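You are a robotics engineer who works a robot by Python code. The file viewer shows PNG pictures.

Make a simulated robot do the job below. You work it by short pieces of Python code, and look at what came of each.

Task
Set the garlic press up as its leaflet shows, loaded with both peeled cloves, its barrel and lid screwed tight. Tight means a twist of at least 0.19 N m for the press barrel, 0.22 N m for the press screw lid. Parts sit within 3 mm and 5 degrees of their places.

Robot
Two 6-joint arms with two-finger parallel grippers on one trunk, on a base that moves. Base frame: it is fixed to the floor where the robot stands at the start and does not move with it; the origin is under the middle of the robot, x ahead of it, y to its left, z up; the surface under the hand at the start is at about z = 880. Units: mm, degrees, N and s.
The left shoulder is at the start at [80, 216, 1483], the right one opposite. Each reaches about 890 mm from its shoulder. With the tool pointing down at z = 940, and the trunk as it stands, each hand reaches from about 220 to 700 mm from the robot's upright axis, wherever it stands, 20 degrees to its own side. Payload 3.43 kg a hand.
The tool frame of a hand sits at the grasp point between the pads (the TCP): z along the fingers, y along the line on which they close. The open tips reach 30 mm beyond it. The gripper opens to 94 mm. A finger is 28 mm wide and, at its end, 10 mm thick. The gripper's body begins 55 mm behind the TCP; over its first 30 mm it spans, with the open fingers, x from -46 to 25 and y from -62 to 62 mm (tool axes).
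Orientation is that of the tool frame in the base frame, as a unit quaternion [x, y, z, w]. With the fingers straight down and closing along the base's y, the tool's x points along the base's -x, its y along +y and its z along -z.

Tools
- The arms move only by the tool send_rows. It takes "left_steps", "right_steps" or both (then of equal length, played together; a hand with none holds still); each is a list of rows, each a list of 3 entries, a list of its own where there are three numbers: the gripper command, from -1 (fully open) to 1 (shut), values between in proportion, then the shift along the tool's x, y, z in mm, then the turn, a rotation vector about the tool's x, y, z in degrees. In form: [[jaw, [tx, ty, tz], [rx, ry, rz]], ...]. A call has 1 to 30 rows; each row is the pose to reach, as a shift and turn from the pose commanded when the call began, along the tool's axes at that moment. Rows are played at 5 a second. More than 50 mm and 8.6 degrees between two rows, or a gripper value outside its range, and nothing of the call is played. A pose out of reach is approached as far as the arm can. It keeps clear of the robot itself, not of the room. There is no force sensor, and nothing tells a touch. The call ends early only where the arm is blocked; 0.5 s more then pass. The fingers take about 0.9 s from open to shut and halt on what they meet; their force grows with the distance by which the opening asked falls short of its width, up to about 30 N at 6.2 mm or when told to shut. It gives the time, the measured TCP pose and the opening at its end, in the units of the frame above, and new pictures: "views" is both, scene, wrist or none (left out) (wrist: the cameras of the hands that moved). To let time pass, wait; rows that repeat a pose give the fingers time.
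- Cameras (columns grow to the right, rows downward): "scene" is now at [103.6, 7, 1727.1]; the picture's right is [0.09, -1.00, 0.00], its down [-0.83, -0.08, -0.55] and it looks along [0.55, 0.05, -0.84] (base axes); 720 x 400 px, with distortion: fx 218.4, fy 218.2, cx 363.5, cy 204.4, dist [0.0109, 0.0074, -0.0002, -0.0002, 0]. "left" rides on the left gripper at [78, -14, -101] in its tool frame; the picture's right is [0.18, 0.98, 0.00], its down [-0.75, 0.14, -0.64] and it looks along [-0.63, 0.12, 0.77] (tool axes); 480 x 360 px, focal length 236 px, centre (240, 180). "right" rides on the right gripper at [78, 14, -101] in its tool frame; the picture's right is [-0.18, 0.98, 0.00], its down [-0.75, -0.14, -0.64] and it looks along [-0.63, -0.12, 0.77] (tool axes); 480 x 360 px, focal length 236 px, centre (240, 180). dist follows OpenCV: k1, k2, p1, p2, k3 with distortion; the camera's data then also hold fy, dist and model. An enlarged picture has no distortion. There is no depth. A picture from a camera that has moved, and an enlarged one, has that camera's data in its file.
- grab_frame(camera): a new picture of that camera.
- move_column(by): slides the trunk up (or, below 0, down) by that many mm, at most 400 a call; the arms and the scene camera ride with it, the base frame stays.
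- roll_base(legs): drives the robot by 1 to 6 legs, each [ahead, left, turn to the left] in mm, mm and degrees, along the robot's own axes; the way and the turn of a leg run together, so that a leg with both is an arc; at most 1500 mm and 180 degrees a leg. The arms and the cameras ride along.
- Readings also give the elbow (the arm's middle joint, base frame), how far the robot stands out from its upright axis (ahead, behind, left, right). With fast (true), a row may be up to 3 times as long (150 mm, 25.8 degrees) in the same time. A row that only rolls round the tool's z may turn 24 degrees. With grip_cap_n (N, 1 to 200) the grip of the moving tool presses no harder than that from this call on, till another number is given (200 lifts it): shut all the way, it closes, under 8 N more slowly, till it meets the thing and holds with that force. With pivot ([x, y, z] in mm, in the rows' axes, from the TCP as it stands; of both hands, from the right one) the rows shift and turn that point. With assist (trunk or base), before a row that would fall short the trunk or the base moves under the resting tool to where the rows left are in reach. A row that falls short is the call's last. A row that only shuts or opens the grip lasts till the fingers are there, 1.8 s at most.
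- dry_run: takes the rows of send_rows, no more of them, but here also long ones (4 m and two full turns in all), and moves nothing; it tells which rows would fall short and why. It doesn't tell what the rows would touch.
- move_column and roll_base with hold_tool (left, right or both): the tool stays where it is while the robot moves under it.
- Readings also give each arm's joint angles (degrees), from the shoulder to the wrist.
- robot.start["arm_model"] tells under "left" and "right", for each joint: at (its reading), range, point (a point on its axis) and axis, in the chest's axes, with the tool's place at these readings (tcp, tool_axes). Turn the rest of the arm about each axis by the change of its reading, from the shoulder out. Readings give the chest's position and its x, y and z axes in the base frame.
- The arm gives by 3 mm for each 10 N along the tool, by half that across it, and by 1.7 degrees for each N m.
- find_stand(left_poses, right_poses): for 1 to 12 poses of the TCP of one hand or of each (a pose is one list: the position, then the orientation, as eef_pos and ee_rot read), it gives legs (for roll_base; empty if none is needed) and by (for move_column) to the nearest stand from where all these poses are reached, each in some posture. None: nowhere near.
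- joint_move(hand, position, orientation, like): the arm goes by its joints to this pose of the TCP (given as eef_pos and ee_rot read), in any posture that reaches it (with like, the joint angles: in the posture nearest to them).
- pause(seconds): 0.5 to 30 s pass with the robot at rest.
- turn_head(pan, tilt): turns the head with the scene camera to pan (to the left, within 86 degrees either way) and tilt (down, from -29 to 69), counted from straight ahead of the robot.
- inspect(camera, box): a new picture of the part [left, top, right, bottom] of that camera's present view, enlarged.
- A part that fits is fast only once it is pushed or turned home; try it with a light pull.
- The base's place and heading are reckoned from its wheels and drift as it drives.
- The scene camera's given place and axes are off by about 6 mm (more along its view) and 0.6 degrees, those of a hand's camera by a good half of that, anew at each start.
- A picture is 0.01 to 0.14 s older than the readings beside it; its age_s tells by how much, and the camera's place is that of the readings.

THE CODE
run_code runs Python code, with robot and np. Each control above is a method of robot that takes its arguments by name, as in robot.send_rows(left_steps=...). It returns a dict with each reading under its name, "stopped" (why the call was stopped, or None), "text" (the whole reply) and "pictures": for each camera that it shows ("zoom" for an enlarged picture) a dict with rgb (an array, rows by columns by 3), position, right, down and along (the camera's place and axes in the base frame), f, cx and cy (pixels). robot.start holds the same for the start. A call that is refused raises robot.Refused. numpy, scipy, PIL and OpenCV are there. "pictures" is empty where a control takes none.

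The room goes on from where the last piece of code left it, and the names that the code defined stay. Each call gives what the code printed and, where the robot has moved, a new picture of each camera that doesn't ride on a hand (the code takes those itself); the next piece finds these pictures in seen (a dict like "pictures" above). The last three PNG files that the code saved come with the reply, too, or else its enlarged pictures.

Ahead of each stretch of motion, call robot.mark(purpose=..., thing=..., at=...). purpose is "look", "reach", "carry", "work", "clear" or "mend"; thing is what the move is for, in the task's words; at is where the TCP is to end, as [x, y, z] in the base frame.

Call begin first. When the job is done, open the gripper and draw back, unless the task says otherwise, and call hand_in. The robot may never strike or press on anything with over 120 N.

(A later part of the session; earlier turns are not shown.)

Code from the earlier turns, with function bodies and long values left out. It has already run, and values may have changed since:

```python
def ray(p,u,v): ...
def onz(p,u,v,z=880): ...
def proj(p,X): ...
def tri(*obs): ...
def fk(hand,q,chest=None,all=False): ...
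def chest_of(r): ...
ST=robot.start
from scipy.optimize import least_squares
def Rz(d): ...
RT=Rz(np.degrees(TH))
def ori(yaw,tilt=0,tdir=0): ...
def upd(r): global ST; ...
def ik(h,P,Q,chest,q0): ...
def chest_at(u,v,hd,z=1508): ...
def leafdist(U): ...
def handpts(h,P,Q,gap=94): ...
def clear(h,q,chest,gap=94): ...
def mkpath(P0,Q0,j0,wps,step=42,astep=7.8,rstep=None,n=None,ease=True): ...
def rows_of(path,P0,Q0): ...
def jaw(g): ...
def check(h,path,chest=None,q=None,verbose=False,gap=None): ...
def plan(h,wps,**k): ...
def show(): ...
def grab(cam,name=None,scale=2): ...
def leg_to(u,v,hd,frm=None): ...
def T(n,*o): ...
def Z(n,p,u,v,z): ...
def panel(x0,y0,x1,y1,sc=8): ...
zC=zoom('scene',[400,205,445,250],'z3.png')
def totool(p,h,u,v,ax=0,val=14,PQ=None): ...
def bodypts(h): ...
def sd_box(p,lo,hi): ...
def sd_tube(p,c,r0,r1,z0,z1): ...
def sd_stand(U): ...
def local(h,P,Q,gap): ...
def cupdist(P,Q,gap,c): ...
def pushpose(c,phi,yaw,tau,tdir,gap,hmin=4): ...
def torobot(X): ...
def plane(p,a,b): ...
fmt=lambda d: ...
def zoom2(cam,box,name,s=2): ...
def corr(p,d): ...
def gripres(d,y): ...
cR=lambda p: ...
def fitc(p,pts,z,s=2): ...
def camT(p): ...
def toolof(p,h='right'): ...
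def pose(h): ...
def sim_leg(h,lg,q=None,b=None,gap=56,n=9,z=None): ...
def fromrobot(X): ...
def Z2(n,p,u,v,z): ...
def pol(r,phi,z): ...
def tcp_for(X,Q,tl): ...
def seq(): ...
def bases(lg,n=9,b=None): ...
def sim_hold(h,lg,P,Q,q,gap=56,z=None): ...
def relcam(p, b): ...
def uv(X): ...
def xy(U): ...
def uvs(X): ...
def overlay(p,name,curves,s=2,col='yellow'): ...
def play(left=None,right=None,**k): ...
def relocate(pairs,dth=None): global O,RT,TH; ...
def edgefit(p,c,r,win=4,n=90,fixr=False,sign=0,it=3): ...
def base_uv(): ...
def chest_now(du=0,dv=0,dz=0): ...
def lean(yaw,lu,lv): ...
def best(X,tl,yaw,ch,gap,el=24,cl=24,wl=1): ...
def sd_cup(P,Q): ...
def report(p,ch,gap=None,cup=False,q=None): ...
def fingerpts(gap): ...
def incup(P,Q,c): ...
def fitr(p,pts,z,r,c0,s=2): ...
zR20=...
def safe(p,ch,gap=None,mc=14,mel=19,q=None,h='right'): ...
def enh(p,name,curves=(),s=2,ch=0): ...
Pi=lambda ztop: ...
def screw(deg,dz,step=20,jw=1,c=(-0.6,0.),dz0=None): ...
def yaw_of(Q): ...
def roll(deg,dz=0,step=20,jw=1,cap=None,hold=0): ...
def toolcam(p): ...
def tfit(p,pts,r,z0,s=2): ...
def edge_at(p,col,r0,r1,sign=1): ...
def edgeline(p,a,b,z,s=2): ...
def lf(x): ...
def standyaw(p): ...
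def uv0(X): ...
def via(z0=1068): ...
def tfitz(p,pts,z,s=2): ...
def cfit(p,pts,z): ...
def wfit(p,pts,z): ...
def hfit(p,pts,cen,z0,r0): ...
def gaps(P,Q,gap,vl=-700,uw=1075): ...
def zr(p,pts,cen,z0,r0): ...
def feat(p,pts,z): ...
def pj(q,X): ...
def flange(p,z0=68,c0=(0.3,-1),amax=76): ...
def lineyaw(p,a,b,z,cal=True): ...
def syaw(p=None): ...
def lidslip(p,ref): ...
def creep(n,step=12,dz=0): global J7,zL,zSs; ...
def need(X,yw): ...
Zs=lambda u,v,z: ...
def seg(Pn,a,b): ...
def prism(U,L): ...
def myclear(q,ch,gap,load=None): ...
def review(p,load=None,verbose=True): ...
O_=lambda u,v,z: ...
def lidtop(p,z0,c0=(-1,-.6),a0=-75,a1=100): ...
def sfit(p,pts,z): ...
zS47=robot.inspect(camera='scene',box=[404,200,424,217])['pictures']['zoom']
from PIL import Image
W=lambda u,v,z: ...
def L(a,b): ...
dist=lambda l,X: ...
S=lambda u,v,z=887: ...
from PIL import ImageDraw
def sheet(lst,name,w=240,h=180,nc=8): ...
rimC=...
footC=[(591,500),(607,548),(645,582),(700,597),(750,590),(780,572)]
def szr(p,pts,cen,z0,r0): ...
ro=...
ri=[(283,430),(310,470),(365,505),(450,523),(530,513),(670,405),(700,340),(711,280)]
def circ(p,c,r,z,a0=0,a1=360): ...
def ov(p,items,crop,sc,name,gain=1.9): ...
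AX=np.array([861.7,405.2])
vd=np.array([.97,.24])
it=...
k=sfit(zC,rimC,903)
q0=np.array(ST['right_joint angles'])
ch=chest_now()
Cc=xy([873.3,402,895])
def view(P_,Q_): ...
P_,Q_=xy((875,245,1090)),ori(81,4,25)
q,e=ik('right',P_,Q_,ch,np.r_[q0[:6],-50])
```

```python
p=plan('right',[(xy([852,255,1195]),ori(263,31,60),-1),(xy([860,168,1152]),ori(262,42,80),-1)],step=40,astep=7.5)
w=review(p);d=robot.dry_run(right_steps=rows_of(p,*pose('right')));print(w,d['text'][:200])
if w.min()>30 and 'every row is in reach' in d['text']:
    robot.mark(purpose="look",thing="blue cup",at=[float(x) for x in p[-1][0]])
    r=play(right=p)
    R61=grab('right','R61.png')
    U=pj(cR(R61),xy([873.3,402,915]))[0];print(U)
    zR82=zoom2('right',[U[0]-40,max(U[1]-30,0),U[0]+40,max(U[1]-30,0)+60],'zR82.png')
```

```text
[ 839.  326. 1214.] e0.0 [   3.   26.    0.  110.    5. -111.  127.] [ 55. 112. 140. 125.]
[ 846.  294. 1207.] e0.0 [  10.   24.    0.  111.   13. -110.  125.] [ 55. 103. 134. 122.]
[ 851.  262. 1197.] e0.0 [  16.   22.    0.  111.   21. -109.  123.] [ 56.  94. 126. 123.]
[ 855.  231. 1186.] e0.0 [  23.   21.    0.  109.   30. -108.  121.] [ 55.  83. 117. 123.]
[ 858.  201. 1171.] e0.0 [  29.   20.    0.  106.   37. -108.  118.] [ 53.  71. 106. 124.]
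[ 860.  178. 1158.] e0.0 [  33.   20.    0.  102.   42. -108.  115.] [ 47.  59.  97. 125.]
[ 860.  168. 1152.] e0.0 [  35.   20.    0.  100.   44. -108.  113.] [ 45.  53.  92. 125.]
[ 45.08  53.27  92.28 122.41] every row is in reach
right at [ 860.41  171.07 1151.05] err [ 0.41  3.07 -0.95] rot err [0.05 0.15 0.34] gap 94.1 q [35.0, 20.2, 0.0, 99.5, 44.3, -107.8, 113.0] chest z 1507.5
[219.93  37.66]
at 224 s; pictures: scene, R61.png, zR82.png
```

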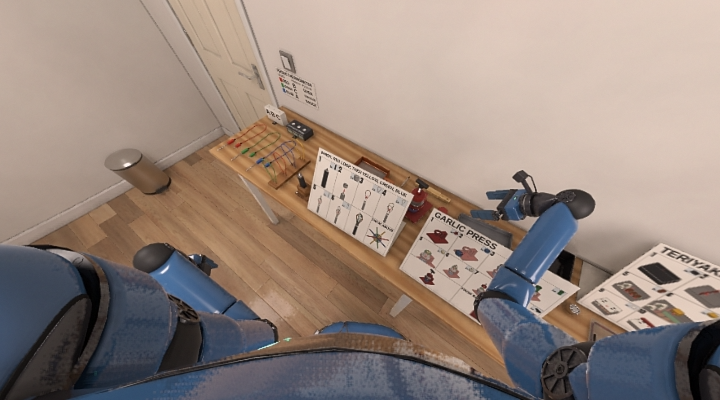

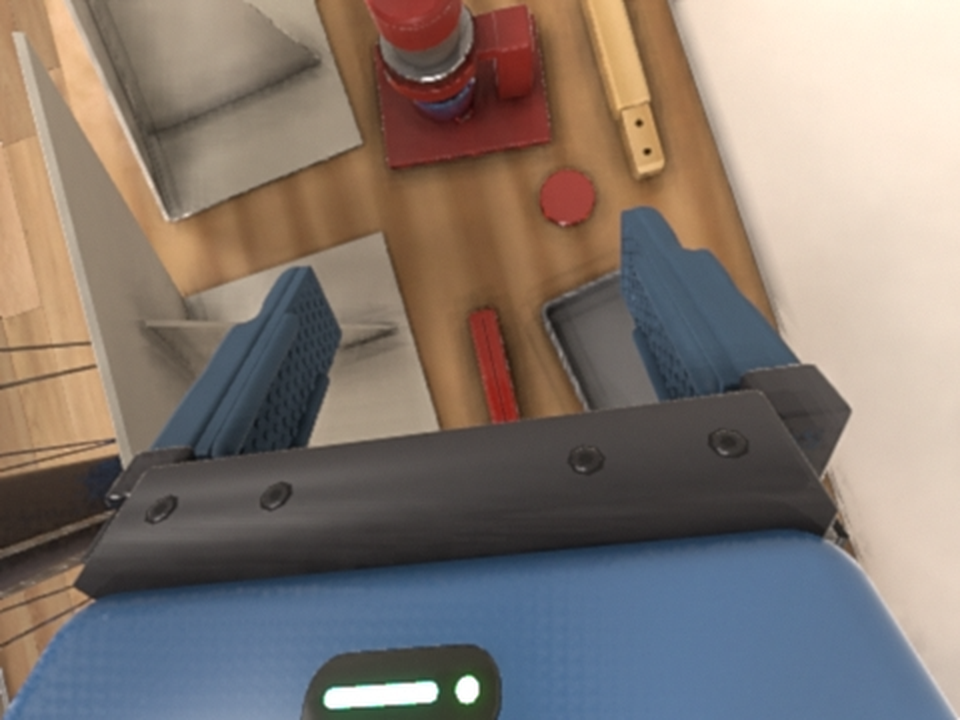

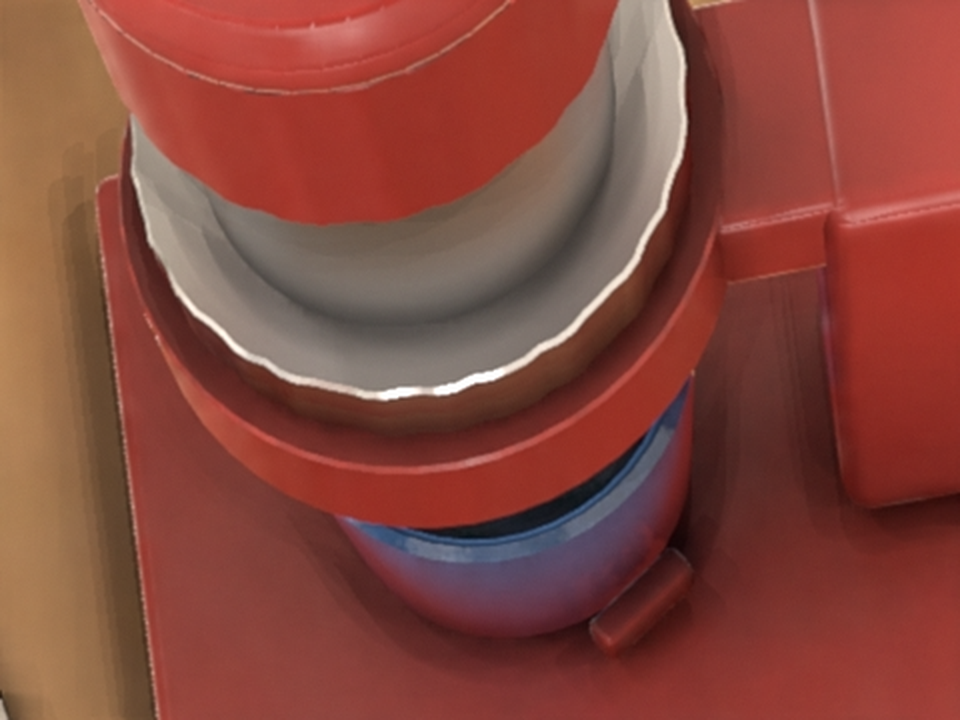

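```python
def wfix(p,pts,z,r):
    c=cR(p);X=np.array([uv(onz(c,u/2,v/2,z))[:2] for u,v in pts])
    k=least_squares(lambda x:np.linalg.norm(X-x,axis=1)-r,[873,402.]);return np.r_[k.x,np.abs(k.fun).max()]
ring2=[(122,215),(145,305),(190,385),(260,438),(340,464),(420,469),(510,450),(590,405),(660,335),(705,265),(720,220)]
fl2=[(133,170),(150,240),(185,305),(250,358),(330,387),(410,394),(490,377),(570,330),(635,260),(675,175),(686,90)]
rim2=[(345,522),(385,548),(440,561),(490,562),(550,548),(605,516),(650,465),(680,410)]
foot2=[(365,555),(410,603),(460,630),(510,637),(570,625),(660,550),(685,500)]
print('ring',wfit(zR82,ring2,951.5),'flange',wfit(zR82,fl2,959.2))
print('rim',wfit(zR82,rim2,911.6),wfix(zR82,rim2,911.6,27.8))
print('foot',wfit(zR82,foot2,888.8),wfix(zR82,foot2,888.8,24.9))
c=cR(zR82);print('cam',uv(c['position']))
print('tab',[uv(onz(c,u/2,v/2,z))[:2] for u,v,z in [(590,622,892),(672,546,892),(612,655,887),(695,580,887)]])
zR83=zoom2('right',[175,0,290,90],'zR83.png')
```

```text
ring [871.67 403.52  36.66   0.51] flange [871.66 403.89  32.78   0.37]
rim [872.31 406.62  28.3    0.19] [872.3  406.02   0.25]
foot [873.05 405.24  24.61   0.22] [873.1  405.6    0.27]
cam [ 871.8   157.33 1276.07]
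tab [array([876.68, 378.25]), array([890.5, 384.8]), array([878.41, 375.57]), array([892.49, 382.03])]
at 224 s; pictures: zR83.png
```

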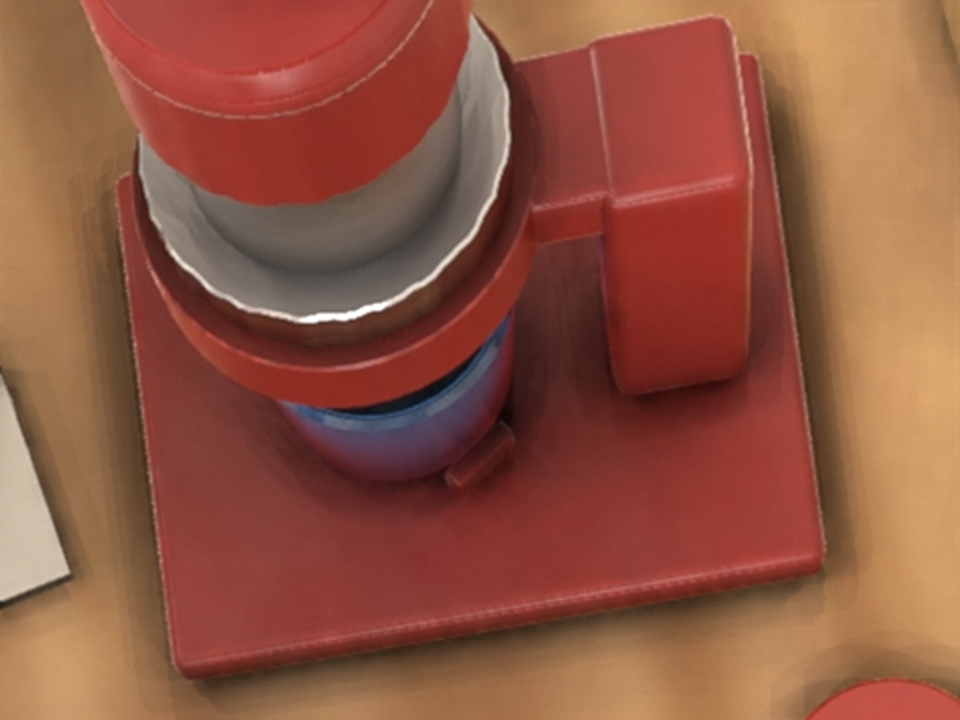

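Request:
hand_in()

```text
Handed in.
```

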